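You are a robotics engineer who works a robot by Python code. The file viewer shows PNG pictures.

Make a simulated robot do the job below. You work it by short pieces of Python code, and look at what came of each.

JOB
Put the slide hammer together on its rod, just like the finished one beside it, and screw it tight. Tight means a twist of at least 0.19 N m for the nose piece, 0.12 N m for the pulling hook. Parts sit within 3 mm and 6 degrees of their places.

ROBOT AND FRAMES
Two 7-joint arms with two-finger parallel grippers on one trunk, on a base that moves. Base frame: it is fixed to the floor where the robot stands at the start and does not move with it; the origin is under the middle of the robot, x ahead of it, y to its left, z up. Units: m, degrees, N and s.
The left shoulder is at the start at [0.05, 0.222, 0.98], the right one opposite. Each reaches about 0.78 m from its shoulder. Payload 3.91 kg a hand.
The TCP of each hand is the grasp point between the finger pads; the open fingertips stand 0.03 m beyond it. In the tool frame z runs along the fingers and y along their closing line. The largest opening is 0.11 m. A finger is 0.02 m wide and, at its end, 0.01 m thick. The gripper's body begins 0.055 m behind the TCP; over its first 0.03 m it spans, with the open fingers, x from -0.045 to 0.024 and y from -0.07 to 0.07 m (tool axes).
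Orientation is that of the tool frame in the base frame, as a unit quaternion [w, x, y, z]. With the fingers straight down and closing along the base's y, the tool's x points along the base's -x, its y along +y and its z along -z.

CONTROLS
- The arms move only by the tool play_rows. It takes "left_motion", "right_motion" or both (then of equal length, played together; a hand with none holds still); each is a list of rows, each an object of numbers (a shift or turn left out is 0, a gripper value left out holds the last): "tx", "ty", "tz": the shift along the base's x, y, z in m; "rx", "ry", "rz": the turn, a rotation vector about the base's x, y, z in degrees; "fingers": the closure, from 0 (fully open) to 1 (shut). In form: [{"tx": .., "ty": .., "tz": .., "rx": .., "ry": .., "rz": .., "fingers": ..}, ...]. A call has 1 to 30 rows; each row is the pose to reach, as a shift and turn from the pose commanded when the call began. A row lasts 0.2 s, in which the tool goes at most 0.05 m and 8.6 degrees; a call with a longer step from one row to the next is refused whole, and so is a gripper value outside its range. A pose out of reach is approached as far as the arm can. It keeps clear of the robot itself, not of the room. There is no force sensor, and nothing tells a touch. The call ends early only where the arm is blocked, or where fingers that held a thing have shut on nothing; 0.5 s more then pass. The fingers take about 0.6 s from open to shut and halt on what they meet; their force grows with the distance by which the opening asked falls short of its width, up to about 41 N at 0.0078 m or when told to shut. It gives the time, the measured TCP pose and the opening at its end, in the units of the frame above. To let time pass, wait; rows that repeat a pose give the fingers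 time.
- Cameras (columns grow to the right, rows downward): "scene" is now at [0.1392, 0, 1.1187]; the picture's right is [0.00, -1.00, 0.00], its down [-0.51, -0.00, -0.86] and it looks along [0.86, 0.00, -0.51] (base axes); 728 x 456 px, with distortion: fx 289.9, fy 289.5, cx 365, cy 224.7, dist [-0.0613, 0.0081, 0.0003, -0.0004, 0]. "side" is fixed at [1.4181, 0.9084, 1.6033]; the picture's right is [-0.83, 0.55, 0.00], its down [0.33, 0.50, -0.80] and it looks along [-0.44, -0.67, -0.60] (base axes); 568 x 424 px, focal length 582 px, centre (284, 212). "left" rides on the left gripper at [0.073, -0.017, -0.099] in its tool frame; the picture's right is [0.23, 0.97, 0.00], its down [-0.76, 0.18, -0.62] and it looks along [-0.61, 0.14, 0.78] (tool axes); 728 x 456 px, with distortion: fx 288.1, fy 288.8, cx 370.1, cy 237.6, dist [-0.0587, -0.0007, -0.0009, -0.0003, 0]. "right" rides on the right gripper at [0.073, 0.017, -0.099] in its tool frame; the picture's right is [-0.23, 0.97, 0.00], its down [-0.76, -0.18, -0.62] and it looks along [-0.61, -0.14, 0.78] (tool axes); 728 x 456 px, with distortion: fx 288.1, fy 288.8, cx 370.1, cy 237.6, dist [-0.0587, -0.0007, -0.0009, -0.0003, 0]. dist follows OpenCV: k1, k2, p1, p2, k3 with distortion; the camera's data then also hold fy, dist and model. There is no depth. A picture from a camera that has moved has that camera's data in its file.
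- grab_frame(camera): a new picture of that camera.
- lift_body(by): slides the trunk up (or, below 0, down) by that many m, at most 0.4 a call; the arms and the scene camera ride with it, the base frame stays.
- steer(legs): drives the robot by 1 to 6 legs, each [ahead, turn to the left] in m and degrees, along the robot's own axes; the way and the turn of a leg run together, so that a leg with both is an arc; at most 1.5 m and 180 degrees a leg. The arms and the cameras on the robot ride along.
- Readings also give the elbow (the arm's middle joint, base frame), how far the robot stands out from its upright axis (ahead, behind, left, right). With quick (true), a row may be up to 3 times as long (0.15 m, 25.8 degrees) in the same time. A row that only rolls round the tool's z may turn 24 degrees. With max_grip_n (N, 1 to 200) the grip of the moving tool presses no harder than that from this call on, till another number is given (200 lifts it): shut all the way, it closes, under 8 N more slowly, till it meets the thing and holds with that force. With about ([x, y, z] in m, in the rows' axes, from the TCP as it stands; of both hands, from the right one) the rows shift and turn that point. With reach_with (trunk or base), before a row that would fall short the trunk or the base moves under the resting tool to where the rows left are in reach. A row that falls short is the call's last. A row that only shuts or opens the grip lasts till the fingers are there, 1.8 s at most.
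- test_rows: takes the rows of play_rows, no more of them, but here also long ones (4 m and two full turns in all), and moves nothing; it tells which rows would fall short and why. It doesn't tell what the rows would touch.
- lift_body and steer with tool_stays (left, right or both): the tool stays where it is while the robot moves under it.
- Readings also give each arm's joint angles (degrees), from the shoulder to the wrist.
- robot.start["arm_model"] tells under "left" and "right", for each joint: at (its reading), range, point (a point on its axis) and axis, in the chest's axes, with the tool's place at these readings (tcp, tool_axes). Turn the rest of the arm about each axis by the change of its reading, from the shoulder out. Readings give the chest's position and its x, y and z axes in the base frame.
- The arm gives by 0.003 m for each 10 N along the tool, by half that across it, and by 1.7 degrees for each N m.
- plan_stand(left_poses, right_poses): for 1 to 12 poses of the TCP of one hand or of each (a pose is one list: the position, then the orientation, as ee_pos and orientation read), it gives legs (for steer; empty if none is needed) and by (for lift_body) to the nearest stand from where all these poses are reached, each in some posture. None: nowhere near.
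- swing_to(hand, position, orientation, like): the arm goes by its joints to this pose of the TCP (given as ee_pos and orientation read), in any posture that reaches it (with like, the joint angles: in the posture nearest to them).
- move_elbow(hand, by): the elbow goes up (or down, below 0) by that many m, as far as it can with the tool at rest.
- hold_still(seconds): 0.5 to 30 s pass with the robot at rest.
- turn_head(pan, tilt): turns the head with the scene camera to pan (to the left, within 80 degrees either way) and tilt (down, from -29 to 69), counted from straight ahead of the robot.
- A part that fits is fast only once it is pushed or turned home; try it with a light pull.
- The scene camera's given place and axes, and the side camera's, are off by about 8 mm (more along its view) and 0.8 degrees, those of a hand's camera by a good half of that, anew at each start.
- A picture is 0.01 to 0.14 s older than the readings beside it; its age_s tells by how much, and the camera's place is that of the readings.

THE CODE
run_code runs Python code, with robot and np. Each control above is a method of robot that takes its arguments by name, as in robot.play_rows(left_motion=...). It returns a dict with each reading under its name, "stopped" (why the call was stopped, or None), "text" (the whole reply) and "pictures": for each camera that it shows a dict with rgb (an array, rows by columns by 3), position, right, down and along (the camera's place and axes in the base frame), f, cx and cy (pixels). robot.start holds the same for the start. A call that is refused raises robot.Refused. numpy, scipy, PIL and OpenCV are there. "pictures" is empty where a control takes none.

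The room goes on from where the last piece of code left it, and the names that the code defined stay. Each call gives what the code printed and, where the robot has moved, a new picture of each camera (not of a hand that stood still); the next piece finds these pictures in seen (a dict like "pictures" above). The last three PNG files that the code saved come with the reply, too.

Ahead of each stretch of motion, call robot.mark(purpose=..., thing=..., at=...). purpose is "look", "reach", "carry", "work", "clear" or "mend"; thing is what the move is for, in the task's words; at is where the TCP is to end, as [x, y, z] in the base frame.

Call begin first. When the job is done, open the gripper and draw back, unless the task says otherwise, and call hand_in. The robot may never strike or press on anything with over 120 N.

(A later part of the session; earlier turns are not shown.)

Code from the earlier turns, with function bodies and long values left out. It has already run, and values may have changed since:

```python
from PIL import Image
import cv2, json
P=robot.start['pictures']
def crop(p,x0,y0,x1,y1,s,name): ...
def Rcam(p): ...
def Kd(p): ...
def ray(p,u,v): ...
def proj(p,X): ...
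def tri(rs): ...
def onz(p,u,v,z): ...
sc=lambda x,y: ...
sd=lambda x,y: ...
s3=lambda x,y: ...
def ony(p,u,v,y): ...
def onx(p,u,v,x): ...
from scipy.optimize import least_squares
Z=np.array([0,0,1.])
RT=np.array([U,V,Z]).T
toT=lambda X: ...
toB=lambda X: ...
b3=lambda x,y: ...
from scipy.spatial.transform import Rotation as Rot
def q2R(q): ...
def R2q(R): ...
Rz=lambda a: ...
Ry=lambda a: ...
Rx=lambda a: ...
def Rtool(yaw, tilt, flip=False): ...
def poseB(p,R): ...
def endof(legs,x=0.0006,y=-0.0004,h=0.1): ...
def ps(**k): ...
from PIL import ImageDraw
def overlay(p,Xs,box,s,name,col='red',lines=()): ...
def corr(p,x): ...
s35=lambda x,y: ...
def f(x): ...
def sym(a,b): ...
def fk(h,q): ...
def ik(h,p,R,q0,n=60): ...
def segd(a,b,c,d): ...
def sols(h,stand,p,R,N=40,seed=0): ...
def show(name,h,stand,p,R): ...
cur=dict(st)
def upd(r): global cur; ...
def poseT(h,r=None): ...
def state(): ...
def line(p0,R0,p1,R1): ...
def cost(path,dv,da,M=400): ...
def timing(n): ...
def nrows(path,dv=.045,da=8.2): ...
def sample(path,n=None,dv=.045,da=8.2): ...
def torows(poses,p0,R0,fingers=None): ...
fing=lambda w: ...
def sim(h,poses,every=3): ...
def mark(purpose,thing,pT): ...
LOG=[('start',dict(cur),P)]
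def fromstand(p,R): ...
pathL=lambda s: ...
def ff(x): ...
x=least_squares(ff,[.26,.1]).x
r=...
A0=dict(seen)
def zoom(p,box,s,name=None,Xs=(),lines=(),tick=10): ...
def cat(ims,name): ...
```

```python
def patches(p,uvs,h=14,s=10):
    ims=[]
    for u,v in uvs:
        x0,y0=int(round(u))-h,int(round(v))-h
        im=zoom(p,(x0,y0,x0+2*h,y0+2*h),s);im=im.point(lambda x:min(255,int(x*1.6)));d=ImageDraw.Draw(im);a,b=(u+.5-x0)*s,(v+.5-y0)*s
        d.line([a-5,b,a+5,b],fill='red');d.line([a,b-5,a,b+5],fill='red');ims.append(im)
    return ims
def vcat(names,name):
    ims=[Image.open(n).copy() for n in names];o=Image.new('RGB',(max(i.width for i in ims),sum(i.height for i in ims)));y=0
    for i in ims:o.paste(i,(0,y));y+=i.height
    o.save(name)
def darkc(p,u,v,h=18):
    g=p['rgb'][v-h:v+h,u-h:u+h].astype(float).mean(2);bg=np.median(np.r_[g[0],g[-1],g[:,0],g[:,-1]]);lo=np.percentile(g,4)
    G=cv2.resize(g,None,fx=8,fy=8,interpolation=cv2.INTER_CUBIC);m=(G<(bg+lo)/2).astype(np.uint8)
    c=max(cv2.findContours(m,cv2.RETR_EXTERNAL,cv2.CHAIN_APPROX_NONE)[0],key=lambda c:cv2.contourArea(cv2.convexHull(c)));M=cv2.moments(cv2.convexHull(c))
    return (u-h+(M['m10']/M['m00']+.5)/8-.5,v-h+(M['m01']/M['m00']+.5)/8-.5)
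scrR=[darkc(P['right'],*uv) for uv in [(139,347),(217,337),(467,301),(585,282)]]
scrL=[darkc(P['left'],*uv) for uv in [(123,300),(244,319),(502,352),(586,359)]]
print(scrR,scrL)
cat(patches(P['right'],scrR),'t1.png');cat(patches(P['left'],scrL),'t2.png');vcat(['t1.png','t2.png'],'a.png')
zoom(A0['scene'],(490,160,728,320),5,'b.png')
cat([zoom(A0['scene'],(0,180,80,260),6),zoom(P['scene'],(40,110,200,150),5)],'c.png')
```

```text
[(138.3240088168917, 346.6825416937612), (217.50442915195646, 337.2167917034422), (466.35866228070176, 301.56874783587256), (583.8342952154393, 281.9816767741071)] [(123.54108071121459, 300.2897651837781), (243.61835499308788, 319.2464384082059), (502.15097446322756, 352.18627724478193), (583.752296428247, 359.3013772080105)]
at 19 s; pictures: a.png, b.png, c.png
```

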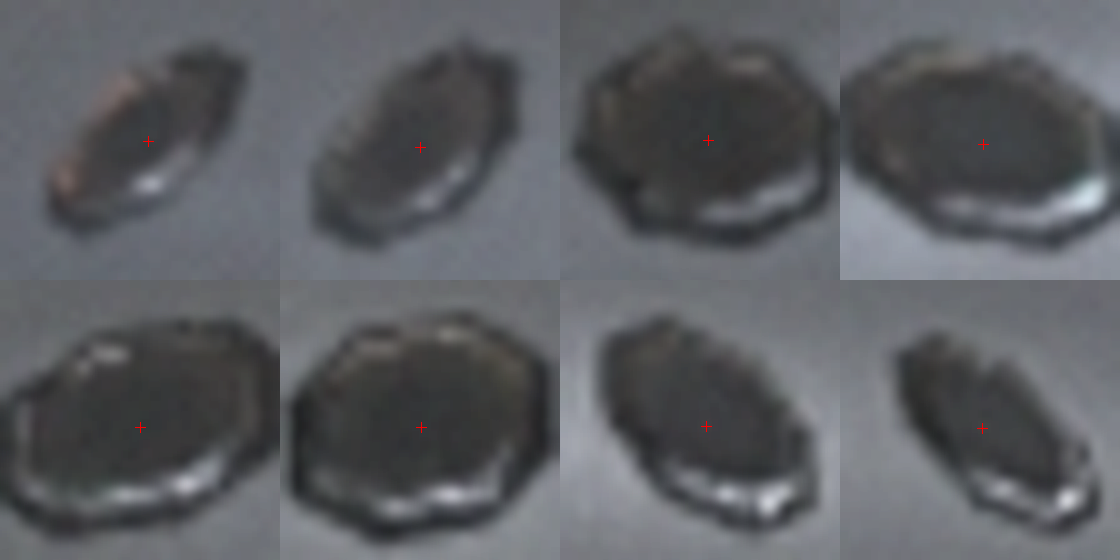

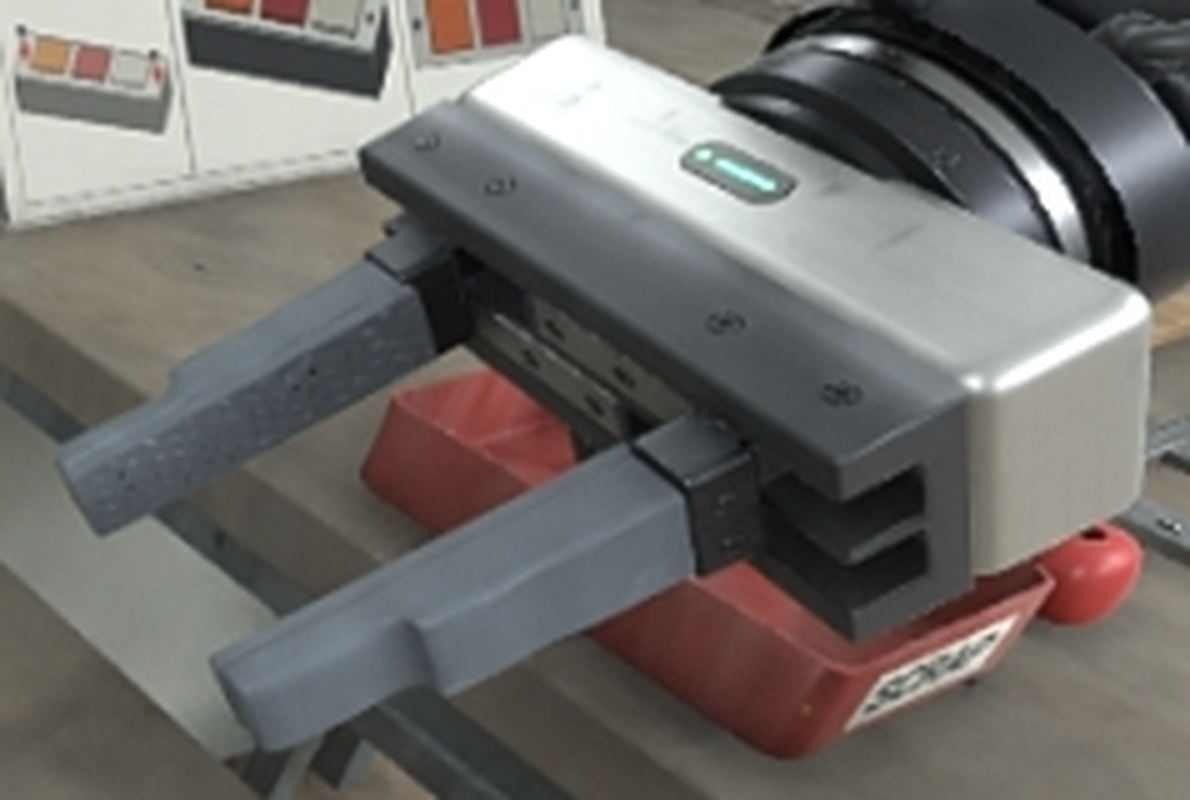

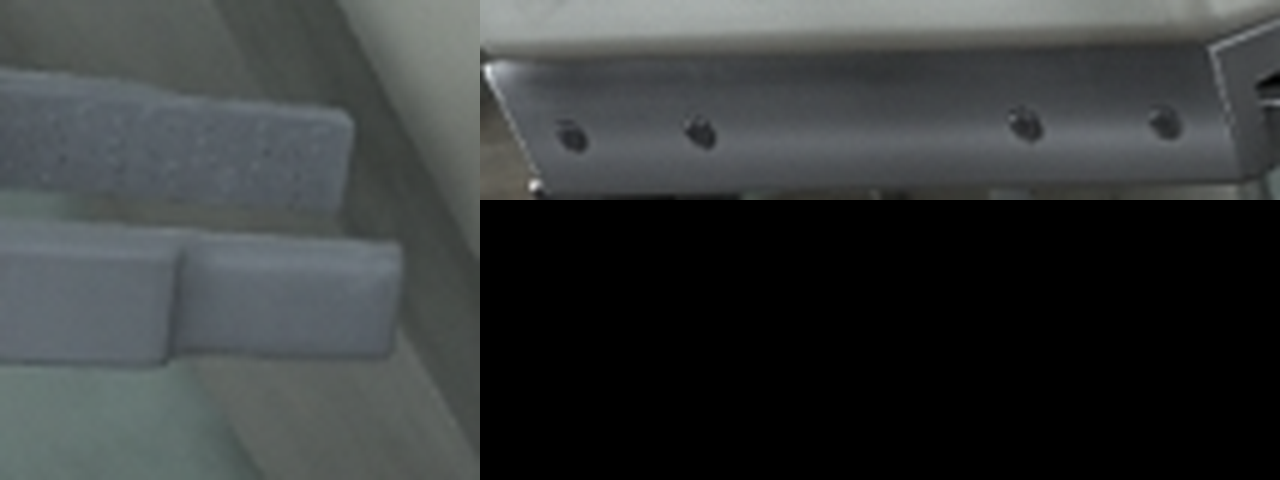

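```python
def picT(p):
    q=dict(p)
    for k in('position','right','down','along'): q[k]=toT(p[k])
    return q
SN={}
def snap(name,pics=None,state_=None,group='A'):
    pics=pics or seen;s=state_ or cur
    SN[name]=dict(p={c:picT(pics[c]) for c in pics if c in('scene','side','left','right')},pose={h:poseT(h,s) for h in('left','right')},w={h:s[h+'_opening'] for h in('left','right')},g=group,s=dict(s))
snap('s0',P,LOG[0][1],'0');snap('a0',A0)
OBS=[]
def add(sn,cam,box,s,d,sig=.5,off=0):
    for k,(x,y) in d.items(): OBS.append((sn,cam,k,np.array([box[0]+(x-off)/s-.5,box[1]+y/s-.5]),sig))
add('a0','scene',(220,256),5,dict(FL=(181,410),FR=(849,233),BL=(169,218),pFR=(839,391),collar=(297,175),blue=(656,792),hcol=(856,786),sBR=(897,711),sFR=(965,849)))
add('a0','scene',(180,60),5,dict(rod=(374,497),red=(132,910),nose=(508,911),mcol=(877,292)))
add('a0','left',(430,0),4.5,dict(BL=(112,800),FL=(318,953),BR=(347,479),yel=(131,535),collar=(346,707),blue=(717,1019),hcol=(677,957),sBR=(622,906),tFR=(927,685),t2=(1135,521)))
add('a0','left',(260,75),6,dict(red=(266,325),nose=(566,111)))
add('a0','left',(658,20),6,{('right','tip',1):(162,348),('right','tip',-1):(360,543)},1)
add('a0','right',(310,0),4,dict(FR=(672,520),BR=(925,400),FL=(350,73),pFR=(637,658),yel=(974,440),blue=(105,482),hcol=(188,662),sFR=(175,762),sBR=(273,712)))
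add('a0','side',(130,90),4.5,dict(rod=(588,422),yel=(448,724),nose=(111,844),red=(81,994),blue=(945,776),FL=(679,885),BL=(514,882),FR=(688,623),BR=(543,622),tFR=(1076,452),t2=(1087,293),collar=(596,764),mcol=(602,213)))
add('a0','side',(130,90),4.5,{('right','tip',1):(895,308),('right','tip',-1):(1016,326)},1)
add('s0','side',(330,0),3.5,{('left','tip',1):(611,466),('left','tip',-1):(464,394),('right','tip',1):(241,405),('right','tip',-1):(137,347)},1)
add('a0','scene',(490,160),5,{('right','scr',3):(427,142),('right','scr',2):(500,185),('right','scr',1):(725,323),('right','scr',0):(841,392)})
add('a0','scene',(490,160),5,{('right','cor',1,1):(58,463),('right','cor',1,-1):(100,538),('right','cor',-1,1):(207,657)},.8)
add('a0','scene',(0,180),6,{('left','cor',-1,1):(354,122),('left','cor',-1,-1):(343,218)},.8)
add('s0','scene',(40,110),5,{('left','scr',3):(572,136),('left','scr',2):(700,132),('left','scr',1):(1025,124),('left','scr',0):(1165,123)},off=480)
add('s0','scene',(250,50),5,dict(rod=(257,238),yel=(561,722),nose=(541,580),red=(373,496),blue=(142,761),FR=(446,706),FL=(203,628),BR=(526,664),collar=(286,566)))
scrL[3]=(585.5,359.3);scrR[3]=(584.5,282.0)
for h,sc_ in(('right',scrR),('left',scrL)):
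    for i,uv in enumerate(sc_): OBS.append(('a0',h,(h,'scr',i),np.array(uv),1.))
CAMS=['scene','side','left','right']
# nominal mounts
MNT={}
for h in('left','right'):
    Rs=[];ts=[]
    for nm,s,pp in LOG:
        p,R=poseT(h,s);c=picT(pp[h]);Rs.append(Rcam(c)@R);ts.append(R.T@(c['position']-p))
    MNT[h]=(np.mean(ts,0),Rot.from_matrix(Rs).mean().as_matrix());print(h,np.array(ts))
def toolpose(sn,h):
    s=SN[sn]
    if h in s['p']:
        c=s['p'][h];R=Rot.from_matrix(Rcam(c).T@MNT[h][1]).as_matrix();return c['position']-R@MNT[h][0],R
    return s['pose'][h]
rod3=lambda v:cv2.Rodrigues(np.array(v,float))[0]
def moved(p,A,t):
    q=dict(p);q['position']=A@p['position']+t
    for k in('right','down','along'):q[k]=A@p[k]
    return q
PAR={};REF='A'
def xf(par,sn,who):
    s=SN[sn];A=np.eye(3);t=np.zeros(3)
    if who=='side':return A,t
    e=par.get(('n',sn,who))
    if e is not None:
        c=s['pose'][who][0] if who!='scene' else s['p']['scene']['position'];A=rod3(e[:3]);t=c-A@c+e[3:]
    g=par.get(('g',s['g']))
    if g is not None:
        B=rod3([0,0,g[2]]);c=toT(s['s']['chest position']);A,t=B@A,B@(t-c)+c+[g[0],g[1],0]
    return A,t
def cam(sn,c,par=None):
    par=PAR if par is None else par
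    return moved(corr(SN[sn]['p'][c],par[('c',c)]),*xf(par,sn,c))
def tool(sn,h,par=None):
    par=PAR if par is None else par
    A,t=xf(par,sn,h);p,R=toolpose(sn,h);return A@p+t,A@R
def point(par,sn,k):
    if isinstance(k,str):return par[('L',k)]
    p,R=tool(sn,k[0],par);G=par[('G',)];w=SN[sn]['w'][k[0]]/2
    if k[1]=='scr':l=[G[0],[-G[3],-G[2],G[2],G[3]][k[2]],G[1]]
    elif k[1]=='tip':l=[0,k[2]*(w+.004),G[5]]
    elif k[1]=='cor':l=[k[3]*G[4],k[2]*(w+G[6]),G[5]]
    else:l=par[('H',k)]
    return p+R@np.array(l)
def BA(verbose=True):
    pri={('c','scene'):(np.zeros(6),[.01]*3+[.005,.005,.008]),('c','side'):(np.zeros(6),[.01]*3+[.005,.005,.008]),('c','left'):(np.zeros(6),[.006]*3+[.003,.003,.005]),('c','right'):(np.zeros(6),[.006]*3+[.003,.003,.005]),('G',):(np.array([.02,-.063,.028,.052,.009,.03,0]),[.005,.005,.005,.005,.001,.001,.0005])}
    for sn,c,k,uv,sg in OBS:
        for who in [c]+([k[0]] if not isinstance(k,str) else []):
            if who!='side':pri[('n',sn,who)]=(np.zeros(6),[.001]*3+[.0003]*3)
        if SN[sn]['g']!=REF:pri[('g',SN[sn]['g'])]=(np.zeros(3),[.005,.005,.008])
        if not isinstance(k,str) and k[1]=='held':pri[('H',k)]=(np.zeros(3),[.1]*3)
    for k in pri:PAR.setdefault(k,pri[k][0].copy())
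    names=sorted({o[2] for o in OBS if isinstance(o[2],str)})
    for k in names:
        if ('L',k) not in PAR:PAR[('L',k)]=tri([ray(cam(o[0],o[1]),*o[3]) for o in OBS if o[2]==k])[0]
    keys=list(pri)+[('L',k) for k in names];ix=np.cumsum([0]+[len(PAR[k]) for k in keys])
    un=lambda x:{k:x[a:b] for k,a,b in zip(keys,ix[:-1],ix[1:])}
    def f(x):
        par=un(x);C={}
        out=[]
        for sn,c,k,uv,sg in OBS:
            if (sn,c) not in C:C[sn,c]=cam(sn,c,par)
            out.append((proj(C[sn,c],point(par,sn,k))[0]-uv)/sg)
        return np.concatenate(out+[(par[k]-pri[k][0])/pri[k][1] for k in pri])
    r=least_squares(f,np.concatenate([PAR[k] for k in keys]),x_scale=.001,loss='soft_l1',f_scale=2,max_nfev=12);PAR.update(un(r.x))
    sd_=un(np.sqrt(np.diag(np.linalg.inv(r.jac.T@r.jac))))
    e=r.fun[:2*len(OBS)].reshape(-1,2);print('rms',np.sqrt((e**2).mean()))
    for o,v in zip(OBS,e):
        if np.abs(v).max()>2:print('  big',o[:3],v*o[4])
    for k in keys:
        if k[0]!='n' and (verbose is True or k[0]!='L' or k[1] in verbose):print(k,PAR[k],np.round(sd_[k]*1000,1))
import time;t0=time.time();BA();print(time.time()-t0)
def fingerpts(sn,h): return [point(PAR,sn,(h,'cor',a,b)) for a in(1,-1) for b in(1,-1)]
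cat([zoom(cam('s0','right'),(215,180,285,250),8,Xs=fingerpts('s0','right')),zoom(cam('s0','right'),(460,130,530,200),8,Xs=fingerpts('s0','right'))],'a.png')
cat([zoom(cam('s0','left'),(200,135,270,205),8,Xs=fingerpts('s0','left')),zoom(cam('s0','left'),(445,185,515,255),8,Xs=fingerpts('s0','left'))],'b.png')
```

```text
left [[ 0.0728 -0.0164 -0.0991]
 [ 0.0739 -0.0177 -0.0999]
 [ 0.0741 -0.0169 -0.098 ]
 [ 0.0727 -0.0195 -0.1004]]
right [[ 0.0721  0.0169 -0.0998]
 [ 0.0717  0.0163 -0.0999]
 [ 0.0729  0.0155 -0.0969]
 [ 0.0733  0.0182 -0.1003]]
rms 1.9033657893921325
  big ('a0', 'scene', 'collar') [-2.1384 -0.8727]
  big ('a0', 'scene', 'rod') [-2.7262  0.2   ]
  big ('a0', 'scene', 'red') [-1.4248  0.3629]
  big ('a0', 'left', 'BR') [-1.5301 -0.9662]
  big ('a0', 'left', 'red') [-0.7748 -1.1629]
  big ('a0', 'left', 'nose') [-0.3415 -1.3902]
  big ('a0', 'left', ('right', 'tip', 1)) [-0.6951  2.1118]
  big ('a0', 'left', ('right', 'tip', -1)) [-2.8975  0.7947]
  big ('a0', 'side', 'blue') [ 1.262  -0.0293]
  big ('a0', 'side', 'tFR') [-2.4982  0.6636]
  big ('a0', 'side', 't2') [-2.3666  0.6122]
  big ('a0', 'side', 'mcol') [-2.2685 -2.0742]
  big ('s0', 'side', ('left', 'tip', -1)) [ 2.4359 -0.8464]
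  big ('a0', 'scene', ('right', 'cor', 1, 1)) [3.9061 4.7098]
  big ('a0', 'scene', ('right', 'cor', 1, -1)) [1.8941 1.777 ]
  big ('a0', 'scene', ('left', 'cor', -1, 1)) [3.8858 5.5138]
  big ('a0', 'scene', ('left', 'cor', -1, -1)) [3.4586 4.6047]
  big ('s0', 'scene', ('left', 'scr', 3)) [1.7914 0.6647]
  big ('s0', 'scene', ('left', 'scr', 2)) [2.1394 0.6388]
  big ('s0', 'scene', ('left', 'scr', 1)) [3.1655 0.3531]
  big ('s0', 'scene', ('left', 'scr', 0)) [ 3.332  -0.1162]
('c', 'scene') [-0.0023 -0.0009  0.0021  0.0014  0.0066 -0.0002] [2.6 3.8 2.5 2.  1.6 2.2]
('c', 'side') [ 0.0006 -0.0038  0.0004  0.0029 -0.0001 -0.0003] [2.9 3.2 3.  3.9 3.5 4.7]
('c', 'left') [-0.001   0.002  -0.      0.0044 -0.0002  0.001 ] [3.4 2.9 2.4 0.4 1.  1.7]
('c', 'right') [-0.0024  0.0003  0.0009  0.0015  0.0019 -0.0013] [3.2 3.1 2.6 0.4 1.  1.7]
('G',) [ 0.0269 -0.0678  0.0256  0.0467  0.0102  0.0265  0.0012] [1.  1.5 0.2 0.4 1.  1.5 0.8]
('g', '0') [ 0.0041 -0.     -0.0014] [2.9 3.3 3.6]
('L', 'BL') [0.7312 0.7301 0.8026] [1.6 1.3 1.8]
('L', 'BR') [0.7315 0.5416 0.7986] [1.7 1.6 1.8]
('L', 'FL') [0.6594 0.7293 0.8013] [1.6 1.2 1.6]
('L', 'FR') [0.66   0.5406 0.7993] [1.7 1.5 1.7]
('L', 'blue') [0.5353 0.6391 0.7883] [1.8 1.3 1.6]
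('L', 'collar') [0.6964 0.6922 0.84  ] [1.6 1.6 1.8]
('L', 'hcol') [0.5348 0.5908 0.7586] [1.9 1.4 1.8]
('L', 'mcol') [0.7008 0.5766 1.0539] [4.2 2.  1.9]
('L', 'nose') [0.9237 0.6761 0.7697] [2.  1.8 2.2]
('L', 'pFR') [0.6586 0.5399 0.7331] [1.9 1.7 2.4]
('L', 'red') [0.9014 0.8121 0.8141] [1.9 1.5 2.1]
('L', 'rod') [0.698  0.6911 1.0206] [1.9 1.9 1.7]
('L', 'sBR') [0.5527 0.5702 0.7458] [1.9 1.5 1.9]
('L', 'sFR') [0.5177 0.5694 0.7468] [2.  1.5 2.1]
('L', 't2') [0.4483 0.2855 0.8364] [4.2 9.  4.3]
('L', 'tFR') [0.4485 0.3064 0.7419] [ 5.4 12.   7. ]
('L', 'yel') [0.7814 0.554  0.7402] [1.7 1.6 1.9]
3.7257556915283203
at 19 s; pictures: a.png, b.png
```

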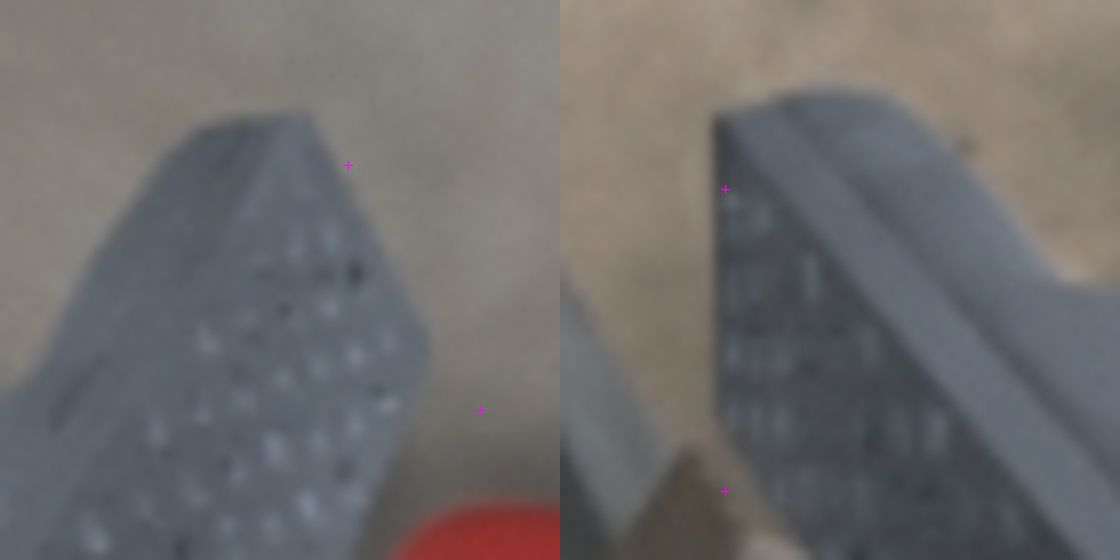

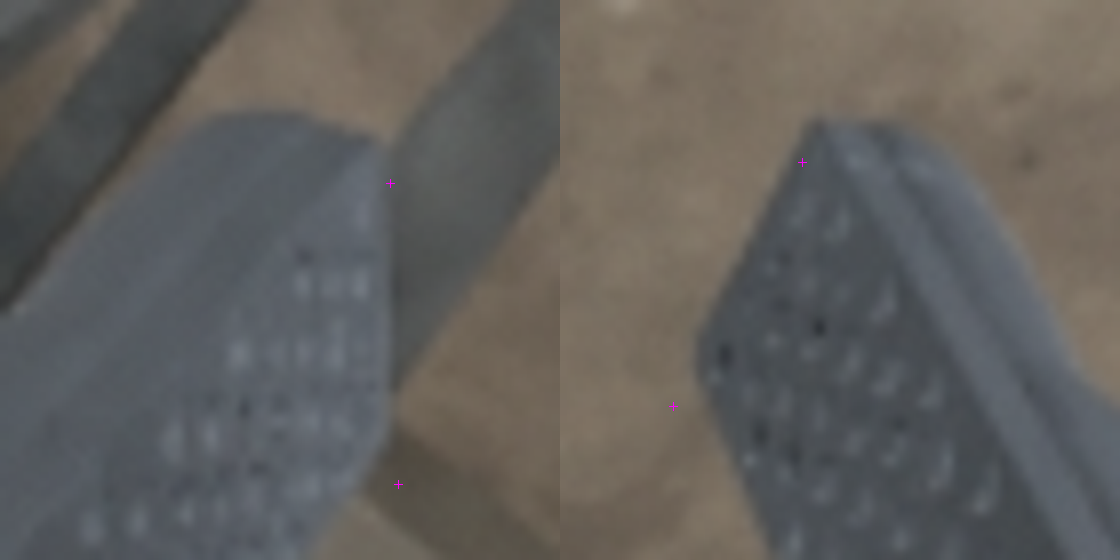

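```python
add('s0','right',(215,180),8,{('right','cor',-1,1):(305,110),('right','cor',-1,-1):(436,345)},1)
add('s0','right',(460,130),8,{('right','cor',1,1):(714,112),('right','cor',1,-1):(716,425)},1,560)
add('s0','left',(200,135),8,{('left','cor',-1,1):(386,142),('left','cor',-1,-1):(392,440)},1)
add('s0','left',(445,185),8,{('left','cor',1,1):(813,118),('left','cor',1,-1):(690,358)},1,560)
_ls=least_squares
def least_squares(f,x0,**k):
    if 'max_nfev' in k:
        r=_ls(f,x0,method='lm',x_scale=.001);k['max_nfev']=8;k['x_scale']='jac'
        return _ls(f,r.x,**k)
    return _ls(f,x0,**k)
t0=time.time();BA();print(time.time()-t0)
for i in range(2):
    for c in('left','right','scene'):
        g=robot.grab_frame(camera=c);print(c,g['pictures'][c]['position'],A0[c]['position'],g['pictures'][c]['along'],A0[c]['along'])
print(g.keys(),g['text'])
```

```text
rms 0.6376634651002713
  big ('a0', 'scene', ('right', 'cor', 1, 1)) [2.1084 3.0839]
('c', 'scene') [-0.0012 -0.006   0.0061  0.0045  0.0134  0.0035] [1.8 2.4 1.5 1.1 0.8 0.9]
('c', 'side') [ 0.0018 -0.0054 -0.0021  0.0052  0.0008 -0.0018] [2.5 3.  2.5 3.8 3.  3.2]
('c', 'left') [-0.0056  0.0037 -0.0076  0.0039  0.001   0.0061] [2.1 1.7 1.7 0.2 0.5 0.9]
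('c', 'right') [ 0.0052 -0.0086 -0.0033  0.0017  0.0025  0.0041] [2.2 2.2 1.9 0.3 0.5 0.8]
('G',) [ 0.0232 -0.0645  0.0254  0.0463  0.0098  0.0297  0.001 ] [0.4 0.8 0.2 0.2 0.2 0.6 0.3]
('g', '0') [ 0.0009 -0.0011  0.0001] [2.  2.7 3. ]
('L', 'BL') [0.7284 0.7235 0.7929] [0.7 0.7 0.9]
('L', 'BR') [0.7278 0.5351 0.7916] [0.8 0.8 0.9]
('L', 'FL') [0.6568 0.7232 0.7917] [0.6 0.6 0.8]
('L', 'FR') [0.6565 0.535  0.7918] [0.7 0.7 0.9]
('L', 'blue') [0.5326 0.6338 0.7795] [0.6 0.6 0.7]
('L', 'collar') [0.6932 0.6841 0.8298] [0.7 0.7 0.8]
('L', 'hcol') [0.5321 0.5855 0.7501] [0.7 0.7 0.9]
('L', 'mcol') [0.6923 0.5742 1.0467] [1.3 0.9 0.9]
('L', 'nose') [0.9232 0.6676 0.7593] [1.1 1.  1.2]
('L', 'pFR') [0.657  0.5346 0.7224] [1.  0.8 1.5]
('L', 'red') [0.9023 0.8042 0.8028] [0.9 0.8 1.1]
('L', 'rod') [0.6933 0.6838 1.012 ] [1.1 0.7 0.9]
('L', 'sBR') [0.5499 0.5649 0.7374] [0.7 0.7 1. ]
('L', 'sFR') [0.5155 0.5642 0.737 ] [0.7 0.7 1.2]
('L', 't2') [0.4337 0.2601 0.8204] [2.2 5.7 2.6]
('L', 'tFR') [0.4322 0.2749 0.7192] [2.5 6.5 3.7]
('L', 'yel') [0.7785 0.5471 0.7323] [0.8 0.8 1. ]
5.397057294845581
left [1.179  0.3863 1.0731] [1.179  0.3863 1.0731] [-0.1822 -0.3876 -0.9037] [-0.1822 -0.3876 -0.9037]
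right [0.659  0.0224 1.0576] [0.659  0.0224 1.0576] [ 0.1385  0.2937 -0.9458] [ 0.1385  0.2937 -0.9458]
scene [0.7058 0.3319 1.1187] [0.7058 0.3319 1.1187] [ 0.4966 -0.7025 -0.5097] [ 0.4966 -0.7025 -0.5097]
left [1.179  0.3863 1.0731] [1.179  0.3863 1.0731] [-0.1822 -0.3876 -0.9037] [-0.1822 -0.3876 -0.9037]
right [0.659  0.0224 1.0576] [0.659  0.0224 1.0576] [ 0.1385  0.2937 -0.9458] [ 0.1385  0.2937 -0.9458]
scene [0.7058 0.3319 1.1187] [0.7058 0.3319 1.1187] [ 0.4966 -0.7025 -0.5097] [ 0.4966 -0.7025 -0.5097]
dict_keys(['stopped', 'text', 'taken', 'pictures']) taken
at 19 s; pictures: none, as the robot has not moved
```

```python
from scipy.ndimage import map_coordinates, gaussian_filter
def circ(c,r,R=np.eye(3),a=None):
    a=np.linspace(0,2*np.pi,48,endpoint=False) if a is None else a
    return np.array(c)+r*(np.cos(a)[:,None]*R[:,0]+np.sin(a)[:,None]*R[:,1])
def onaxis(p,uv,xy):
    # height and lateral offset where the ray passes the vertical axis
    o,r=ray(p,*uv);t=((np.array(xy)-o[:2])@r[:2])/(r[:2]@r[:2]);X=o+t*r
    return round(X[2],4),round(float(np.cross(np.r_[r[:2],0],np.r_[X[:2]-xy,0])[2]/np.linalg.norm(r[:2])),4)
px=lambda box,s:(lambda x,y:(box[0]+x/s-.5,box[1]+y/s-.5))
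cs=cam('a0','scene');g=px((180,60),5);modT=np.array([.6923,.5742]);rodT=np.array([.6933,.6839])
for k,v in dict(hooktop=(912,66),hooktipL=(941,142),hooktipR=(966,141),stemL=(863,200),stemR=(889,200),colL=(833,294),colR=(922,294),noseTL=(826,350),noseTR=(930,350),noseML=(809,442),noseMR=(949,442),noseBL=(812,512),noseBR=(947,512),rodL=(855,600),rodR=(905,600),redTL=(800,790),redTR=(964,790),redholeL=(850,785),redholeR=(913,785),redmidL=(816,900),redmidR=(950,900),flL=(791,1005),flR=(976,1005)).items(): print(k,onaxis(cs,g(*v),modT))
for k,v in dict(topL=(352,497),topR=(397,496),thrL=(347,512),thrR=(404,509),endL=(359,575),endR=(413,572)).items(): print(k,onaxis(cs,g(*v),rodT))
cr=cam('a0','right');g=px((310,0),4);yel=PAR[('L','yel')]
print([np.linalg.norm(onz(cr,*g(*v),yel[2])-yel).round(4) for v in((915,442),(1035,442),(974,394),(951,440),(997,440))])
cl=cam('a0','left');g=px((260,75),6);red=PAR[('L','red')];nos=PAR[('L','nose')]
print([np.linalg.norm(onz(cl,*g(*v),red[2])-red).round(4) for v in((156,325),(373,325),(231,325),(303,325))])
print([np.linalg.norm(onz(cl,*g(*v),nos[2])-nos).round(4) for v in((520,111),(609,111),(550,111),(582,111))])
```

```text
hooktop (np.float64(1.0915), -0.0076)
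hooktipL (np.float64(1.0772), -0.0136)
hooktipR (np.float64(1.0775), -0.0188)
stemL (np.float64(1.0657), 0.0026)
stemR (np.float64(1.0657), -0.0028)
colL (np.float64(1.0466), 0.0094)
colR (np.float64(1.0466), -0.0099)
noseTL (np.float64(1.0346), 0.0112)
noseTR (np.float64(1.0346), -0.0117)
noseML (np.float64(1.0142), 0.0155)
noseMR (np.float64(1.0142), -0.0162)
noseBL (np.float64(0.9978), 0.0153)
noseBR (np.float64(0.9977), -0.016)
rodL (np.float64(0.9757), 0.0057)
rodR (np.float64(0.9756), -0.0063)
redTL (np.float64(0.9243), 0.0207)
redTR (np.float64(0.9239), -0.0215)
redholeL (np.float64(0.925), 0.0079)
redholeR (np.float64(0.9249), -0.0083)
redmidL (np.float64(0.8902), 0.0177)
redmidR (np.float64(0.8898), -0.0184)
flL (np.float64(0.8557), 0.0258)
flR (np.float64(0.8549), -0.0263)
topL (np.float64(1.0129), 0.0041)
topR (np.float64(1.0121), -0.0048)
thrL (np.float64(1.0099), 0.0056)
thrR (np.float64(1.0091), -0.0057)
endL (np.float64(0.9961), 0.0056)
endR (np.float64(0.9952), -0.0053)
[np.float64(0.0176), np.float64(0.0175), np.float64(0.017), np.float64(0.007), np.float64(0.0065)]
[np.float64(0.0208), np.float64(0.0205), np.float64(0.0068), np.float64(0.0069)]
[np.float64(0.0122), np.float64(0.011), np.float64(0.0044), np.float64(0.0039)]
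at 19 s; pictures: none, as the robot has not moved
```

```python
TZ=.7203
def play(h,poses,p0,R0,fingers=None,test=True,**k):
    rows=torows(poses,p0,R0,fingers)
    if test:
        t=robot.test_rows(**{h+'_motion':rows})['text']
        if not t.startswith('every'): print('NOT PLAYED',t);return None
    return upd(robot.play_rows(**{h+'_motion':rows},**k))
Rg=Rtool(82,55,True);d=np.array([np.cos(np.radians(82)),np.sin(np.radians(82)),0])
pg=np.r_[yel[:2],TZ+.0274]-.0168*d
pre=pg-.025*Rg[:,2]+[0,0,.012]
p0,R0=tool('a0','right')
poses=sample(line(p0,R0,pre,Rg));sim('right',poses)
mark('reach','yellow washer',pg)
r=play('right',poses,p0,R0,fing(.05));state();print(pre)
```

```text
0 [ 81  73 -68 117 -43  68 -54] 0.0 [0.23 0.2  0.97]
3 [ 77  52 -73  98 -51  66 -61] 0.0 [0.34 0.22 0.94]
6 [ 74  29 -76  66 -53  70 -75] 0.0001 [0.43 0.29 0.91]
8 [ 74  19 -76  49 -52  74 -83] 0.0 [0.46 0.33 0.91]
left T [0.7519 0.9372 0.9617] z [ 0.4318 -0.7681 -0.4729] x [ 0.2331 -0.4115  0.8811] open 0.0751 
   q [108.8, 104.5, -90.8, 115.8, -54.4, 53.9, -35.0] elbow [0.4273 1.2094 0.9641]
right T [0.7726 0.5083 0.7734] z [ 0.1138  0.8136 -0.5702] x [0.081  0.5644 0.8215] open 0.0496 
   q [74.0, 18.7, -75.6, 47.9, -52.6, 74.8, -83.4] elbow [0.4657 0.3328 0.906 ]
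base [0.2549 0.7251] -19.699999999999996 chest [0.2559 0.7228 0.9796] t 21.6
[0.7733 0.5102 0.774 ]
at 22 s; pictures: scene, right, side
```

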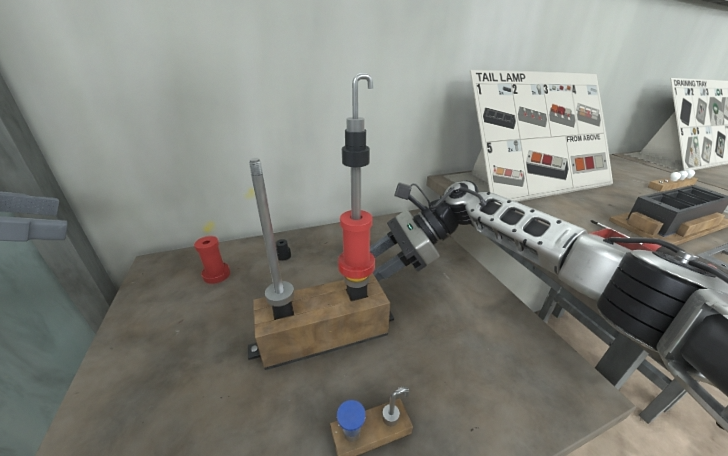

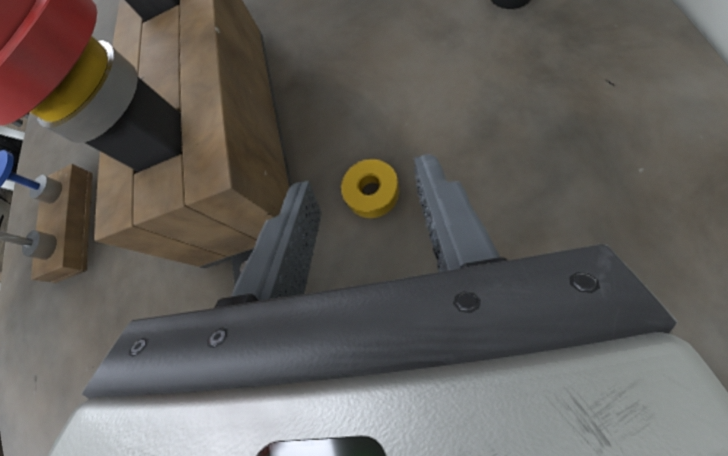

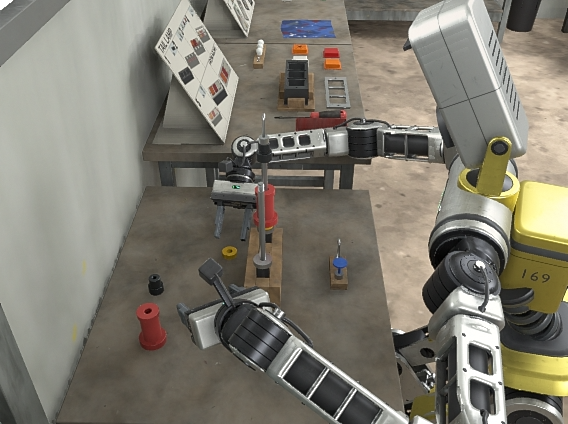

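```python
def allpics():
    return {c:robot.grab_frame(camera=c)['pictures'][c] for c in CAMS}
snap('a1',allpics())
print(tool('a1','right')[0],poseT('right')[0],tool('a1','left')[0],tool('a0','left')[0],toolpose('a0','left')[0])
LM=[PAR[k] for k in PAR if k[0]=='L']
zoom(cam('a1','right'),(0,100,440,300),3,'a.png',Xs=LM,lines=[circ(yel,.0175),circ(yel,.007)])
zoom(cam('a1','right'),(320,140,420,240),8,'b.png',Xs=LM,lines=[circ(yel,.0175),circ(yel,.007),circ(yel-[0,0,.012],.0175)])
```

```text
[0.7724 0.5101 0.7734] [0.7726 0.5083 0.7734] [0.753  0.9389 0.9617] [0.753  0.9389 0.9615] [0.753  0.939  0.9616]
at 22 s; pictures: a.png, b.png
```

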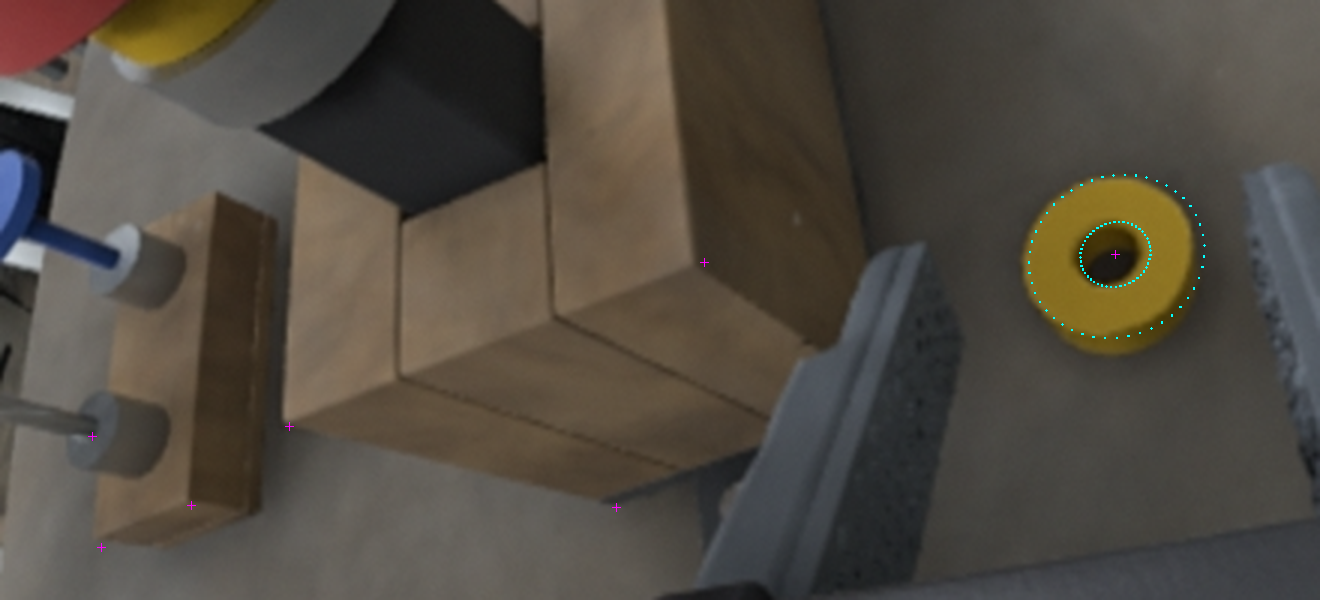

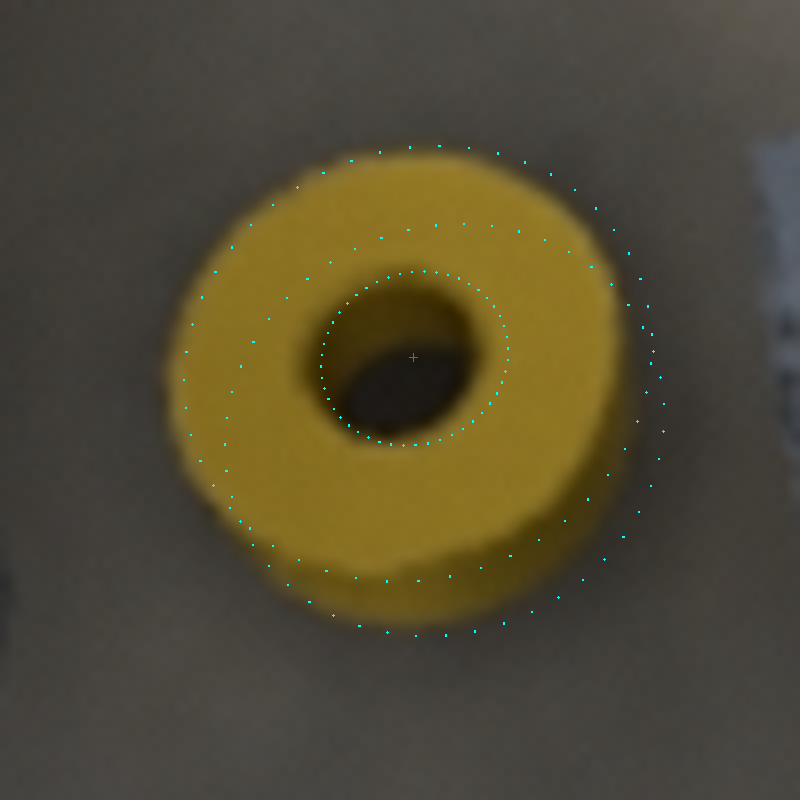

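```python
add('a1','right',(320,140),8,dict(yel=(392,358)))
add('a1','right',(0,100),3,dict(BR=(697,264),FR=(284,425),pFR=(609,504),hcol=(89,432),sBR=(190,504),sFR=(96,542)))
add('a1','right',(0,100),3,{('right','cor',-1,1):(924,241),('right','cor',-1,-1):(963,340),('right','cor',1,1):(1243,174)},1.2)
BA(['yel','rod','pFR','BR','collar'])
yel=PAR[('L','yel')];c=cam('a1','right')
Y=onz(c,*px((320,140),8)(392,358),yel[2]);print(Y,[np.linalg.norm(onz(c,*px((320,140),8)(*v),yel[2])-Y).round(4) for v in((166,370),(619,340),(420,151),(370,572),(303,362),(481,352))])
```

```text
rms 0.6378077418747955
  big ('a0', 'scene', ('right', 'cor', 1, 1)) [2.1209 2.9225]
('c', 'scene') [-0.0015 -0.0059  0.0057  0.0046  0.0136  0.0036] [1.6 2.3 1.4 1.1 0.7 0.8]
('c', 'side') [ 0.0015 -0.0061 -0.0023  0.0048  0.0011 -0.0007] [2.5 2.9 2.4 3.7 3.  2.8]
('c', 'left') [-0.0058  0.0028 -0.0081  0.0038  0.001   0.0062] [2.  1.5 1.7 0.2 0.5 0.7]
('c', 'right') [ 0.0047 -0.0078 -0.0023  0.0018  0.0025  0.0043] [2.  1.9 1.5 0.2 0.5 0.7]
('G',) [ 0.023  -0.0643  0.0254  0.0464  0.0098  0.0297  0.001 ] [0.4 0.7 0.2 0.2 0.2 0.6 0.2]
('g', '0') [ 0.0007 -0.0007  0.0002] [2.  2.7 3. ]
('L', 'BR') [0.7271 0.5349 0.7918] [0.4 0.6 0.6]
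('L', 'collar') [0.6929 0.6841 0.83  ] [0.6 0.6 0.7]
('L', 'pFR') [0.6563 0.5351 0.7234] [0.6 0.6 0.7]
('L', 'rod') [0.6929 0.6838 1.012 ] [1.1 0.6 0.8]
('L', 'yel') [0.7773 0.5472 0.733 ] [0.4 0.6 0.8]
[0.7771 0.5471 0.733 ] [np.float64(0.0172), np.float64(0.0167), np.float64(0.017), np.float64(0.0167), np.float64(0.0067), np.float64(0.0066)]
at 22 s; pictures: none, as the robot has not moved
```

```python
TZ=.7208
pg=np.r_[Y[:2],TZ+.0274]-.0160*d
p0,R0=tool('a1','right')
poses=sample(line(p0,R0,pg,Rg),n=3)+[(pg,Rg)]
mark('reach','yellow washer',pg)
r=play('right',poses,p0,R0,[fing(.05)]*3+[1],max_grip_n=30);state();print(pg)
```

```text
left T [0.7519 0.9372 0.9616] z [ 0.4318 -0.7681 -0.4729] x [ 0.2331 -0.4115  0.8811] open 0.0751 
   q [108.8, 104.5, -90.8, 115.8, -54.4, 53.9, -35.0] elbow [0.4273 1.2094 0.9641]
right T [0.7743 0.5326 0.748 ] z [ 0.1106  0.8133 -0.5712] x [0.0807 0.5655 0.8208] open 0.0324 
   q [71.6, 16.1, -76.2, 47.5, -53.6, 71.6, -84.0] elbow [0.4668 0.3445 0.8906]
base [0.2549 0.7251] -19.699999999999996 chest [0.256  0.7229 0.9796] t 24.0
[0.7749 0.5313 0.7482]
at 24 s; pictures: scene, right, side
```

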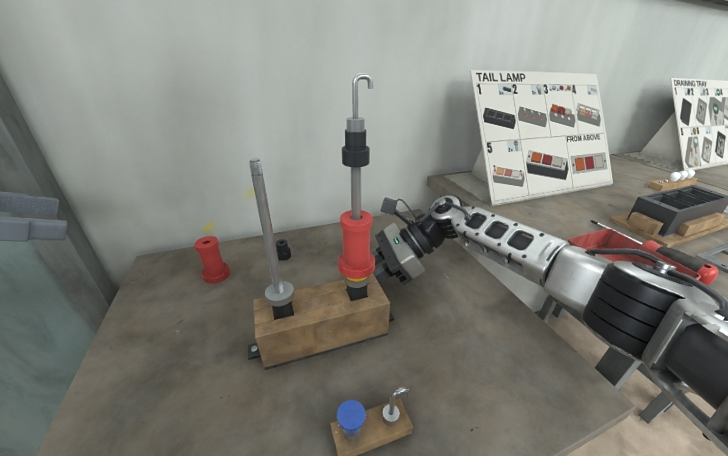

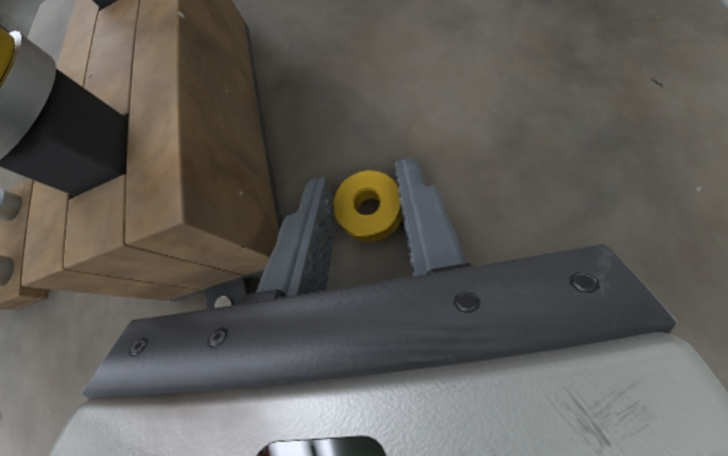

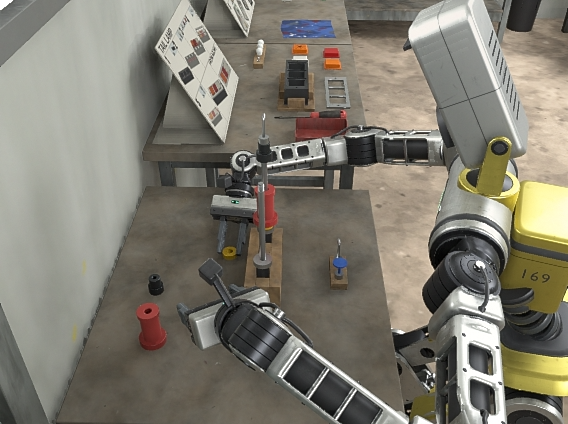

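```python
snap('a2',allpics())
from scipy.interpolate import CubicSpline, BSpline
def boxpts(x,y,z,st=.008):
    g=np.array(np.meshgrid(*[np.linspace(a,b,max(2,int(abs(b-a)/st)+1)) for a,b in(x,y,z)])).reshape(3,-1).T
    return g[np.isclose(g,[x[0],y[0],z[0]]).any(1)|np.isclose(g,[x[1],y[1],z[1]]).any(1)]
def handpts(h,w):
    Ps=[boxpts((-.01,.01),(s*w/2,s*(w/2+.016)),(-.055,.003)) for s in(1,-1)]+[boxpts((-.01,.01),(s*w/2,s*(w/2+.01)),(0,.03)) for s in(1,-1)]
    Ps+=[boxpts((-.025,.025),(-.061,.061),(-.11,-.055)),boxpts((-.045,-.024),(-.02,.02),(-.11,-.07))]
    Ps+=[circ([0,0,z],.042) for z in np.arange(-.235,-.11,.012)]
    Ps+=[MNT[h][0]+boxpts((-.018,.018),(-.018,.018),(-.026,.006))@MNT[h][1]]
    return np.vstack(Ps)
OB={'rod':('c',rodT,.006,.83,1.012),'collar':('c',rodT,.021,.79,.83),'mw':('c',modT,.026,.79,.857),'mw2':('c',modT,.021,.85,.925),'mrod':('c',modT,.016,.92,1.047),'mhook':('b',[.688,.553,1.04],[.696,.578,1.092]),'block':('b',[.656,.535,.7],[.728,.724,.792]),'table':('b',[.43,.27,.69],[1.03,1,TZ]),'table2':('b',[.43,-.5,.79],[1.03,.26,.86]),'tips':('b',[.515,.563,.72],[.552,.655,.796]),'red':('c',red[:2],.026,.72,.803),'nose':('c',nos[:2],.016,.72,.76),'wall':('b',[1.03,0,0],[1.1,2,2])}
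def dist(X,o):
    if o[0]=='c': dd=np.c_[np.linalg.norm(X[:,:2]-o[1],axis=1)-o[2],np.maximum(o[3]-X[:,2],X[:,2]-o[4])]
    else: dd=np.maximum(np.array(o[1])-X,X-np.array(o[2]))
    return np.linalg.norm(np.maximum(dd,0),axis=1)+np.minimum(dd.max(1),0)
def check(h,poses,w,held=None,q=None,stand=None,v=True):
    Hp=handpts(h,w);q=q if q is not None else cur[h+'_joint angles'];c=toT(cur['chest position']);Rc=RT.T@np.array(cur['chest axes']).T
    if stand is not None:c=np.array([stand[0],stand[1],stand[3]]);Rc=Rz(stand[2])
    best={};Q=[];E=[]
    for i,(p,R) in enumerate(poses):
        q,e=ik(h,Rc.T@(p-c),Rc.T@R,q);pp=fk(h,q)[2]@Rc.T+c;Q.append(q);E.append(e)
        ts=np.linspace(0,1,20)[:,None];arm=np.vstack([pp[1]+(pp[3]-pp[1])*ts,pp[3]+(pp[5]-pp[3])*ts]);rad=np.r_[np.linspace(.055,.068,20),np.linspace(.068,.04,20)]
        for k,o in OB.items():
            for part,dv in(('hand',dist(Hp@R.T+p,o).min()),('arm',(dist(arm,o)-rad).min()),('held',dist(held@R.T+p,o).min() if held is not None else 9)):
                if dv<best.get((k,part),(9,))[0]:best[k,part]=(round(float(dv),3),i)
    Q=np.array(Q)
    if v:
        print(len(poses),'rows; ik err',round(max(E),4),'q end',np.round(q),'min',np.round(Q.min(0)),'max',np.round(Q.max(0)),'elbow',np.round(pp[3],2));print({k:v for k,v in best.items() if v[0]<.04})
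    return q
def bez(ps):
    ps=np.array(ps,float);n=len(ps);k=min(2,n-1)
    return BSpline(np.r_[np.zeros(k),np.linspace(0,1,n-k+1),np.ones(k)],ps,k)
p0,R0=tool('a2','right')
wl=R0.T@(Y-p0);print(wl);nl=R0.T@Z
held=(np.vstack([circ(Y,.017),circ(Y-[0,0,.012],.017)])-p0)@R0
R1=Rtool(14,55,True);p1=np.r_[rodT,1.012+.012+.014]-R1@wl
B=bez([np.r_[p0,82],[.775,.50,.81,82],[.70,.465,.90,68],[.585,.52,.98,45],[.60,.63,1.06,22],np.r_[p1,14]])
E0=R0@Rg.T
path=lambda s:(B(s)[:3],Rot.from_rotvec(Rot.from_matrix(E0).as_rotvec()*(1-s)).as_matrix()@Rtool(B(s)[3],55,True))
poses=sample(path);check('right',poses,.034,held);print(p1)
print(robot.test_rows(right_motion=torows(poses,p0,R0))['text'])
```

```text
[-0.0046  0.0003  0.0206]
14 rows; ik err 0.0002 q end [ 124.   13.  -86.  107. -106.   68.   72.] min [  73.   13.  -86.   50. -106.   48.  -82.] max [124.  59. -74. 131. -53.  73.  72.] elbow [0.44 0.37 1.15]
{('rod', 'hand'): (0.02, 13), ('rod', 'held'): (0.015, 12), ('mw', 'hand'): (0.036, 3), ('mw2', 'hand'): (0.039, 4), ('mrod', 'hand'): (0.038, 10), ('block', 'hand'): (0.014, 0), ('block', 'held'): (0.027, 1), ('table', 'hand'): (0.023, 0), ('table', 'held'): (0.021, 0), ('table2', 'arm'): (0.007, 2)}
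[0.6794 0.6807 1.0536]
every row is in reach
at 24 s; pictures: scene, side
```

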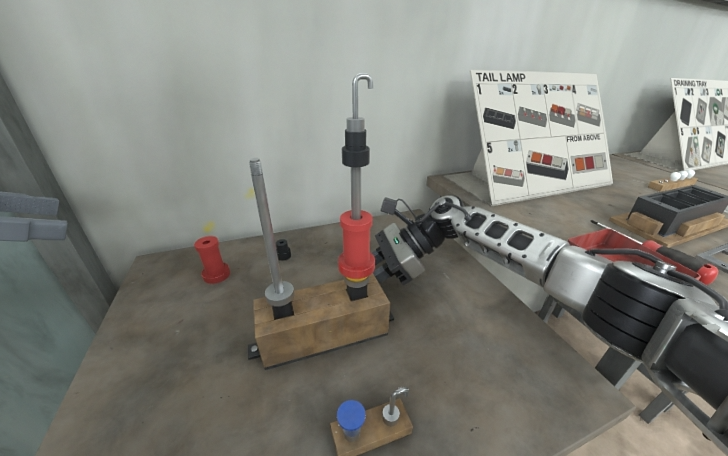

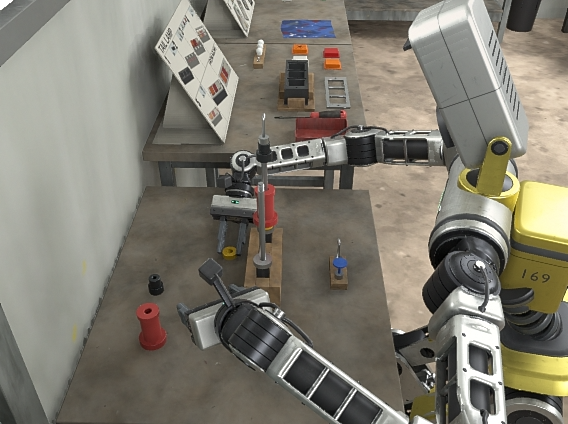

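```python
d1=Rz(14)[:,0]
p1=np.r_[rodT,1.012+.012+.008]-R1@wl-.037*d1
B=bez([np.r_[p0,82],[.778,.505,.86,82],[.70,.465,.96,66],[.585,.52,1.01,45],[.585,.64,1.048,22],np.r_[p1,14]])
poses=sample(path);check('right',poses,.034,held);print(p1)
mark('carry','yellow washer',np.r_[rodT,.842]-R1@wl)
r=play('right',poses,p0,R0);state()
```

```text
14 rows; ik err 0.0002 q end [ 127.   17.  -87.  116. -105.   68.   77.] min [  74.   17.  -87.   50. -105.   51.  -81.] max [127.  58. -73. 131. -52.  74.  77.] elbow [0.42 0.35 1.16]
{('rod', 'hand'): (0.031, 13), ('rod', 'held'): (0.016, 13), ('mw', 'hand'): (0.037, 2), ('mw2', 'hand'): (0.039, 4), ('block', 'hand'): (0.015, 0), ('block', 'held'): (0.03, 1), ('table', 'hand'): (0.025, 0), ('table', 'held'): (0.023, 0), ('table2', 'arm'): (0.02, 1)}
[0.6435 0.6717 1.0476]
left T [0.7519 0.9371 0.9617] z [ 0.4318 -0.7681 -0.4729] x [ 0.2331 -0.4115  0.8811] open 0.0751 
   q [108.8, 104.5, -90.7, 115.8, -54.5, 54.0, -34.9] elbow [0.4278 1.21   0.9633]
right T [0.6436 0.6703 1.0473] z [ 0.795   0.1987 -0.5732] x [0.5554 0.1414 0.8194] open 0.0324 
   q [126.0, 17.7, -85.5, 115.8, -105.3, 69.1, 76.3] elbow [0.4226 0.3517 1.1503]
base [0.2548 0.7251] -19.699999999999996 chest [0.2544 0.7246 0.9785] t 27.3
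at 27 s; pictures: scene, right, side
```

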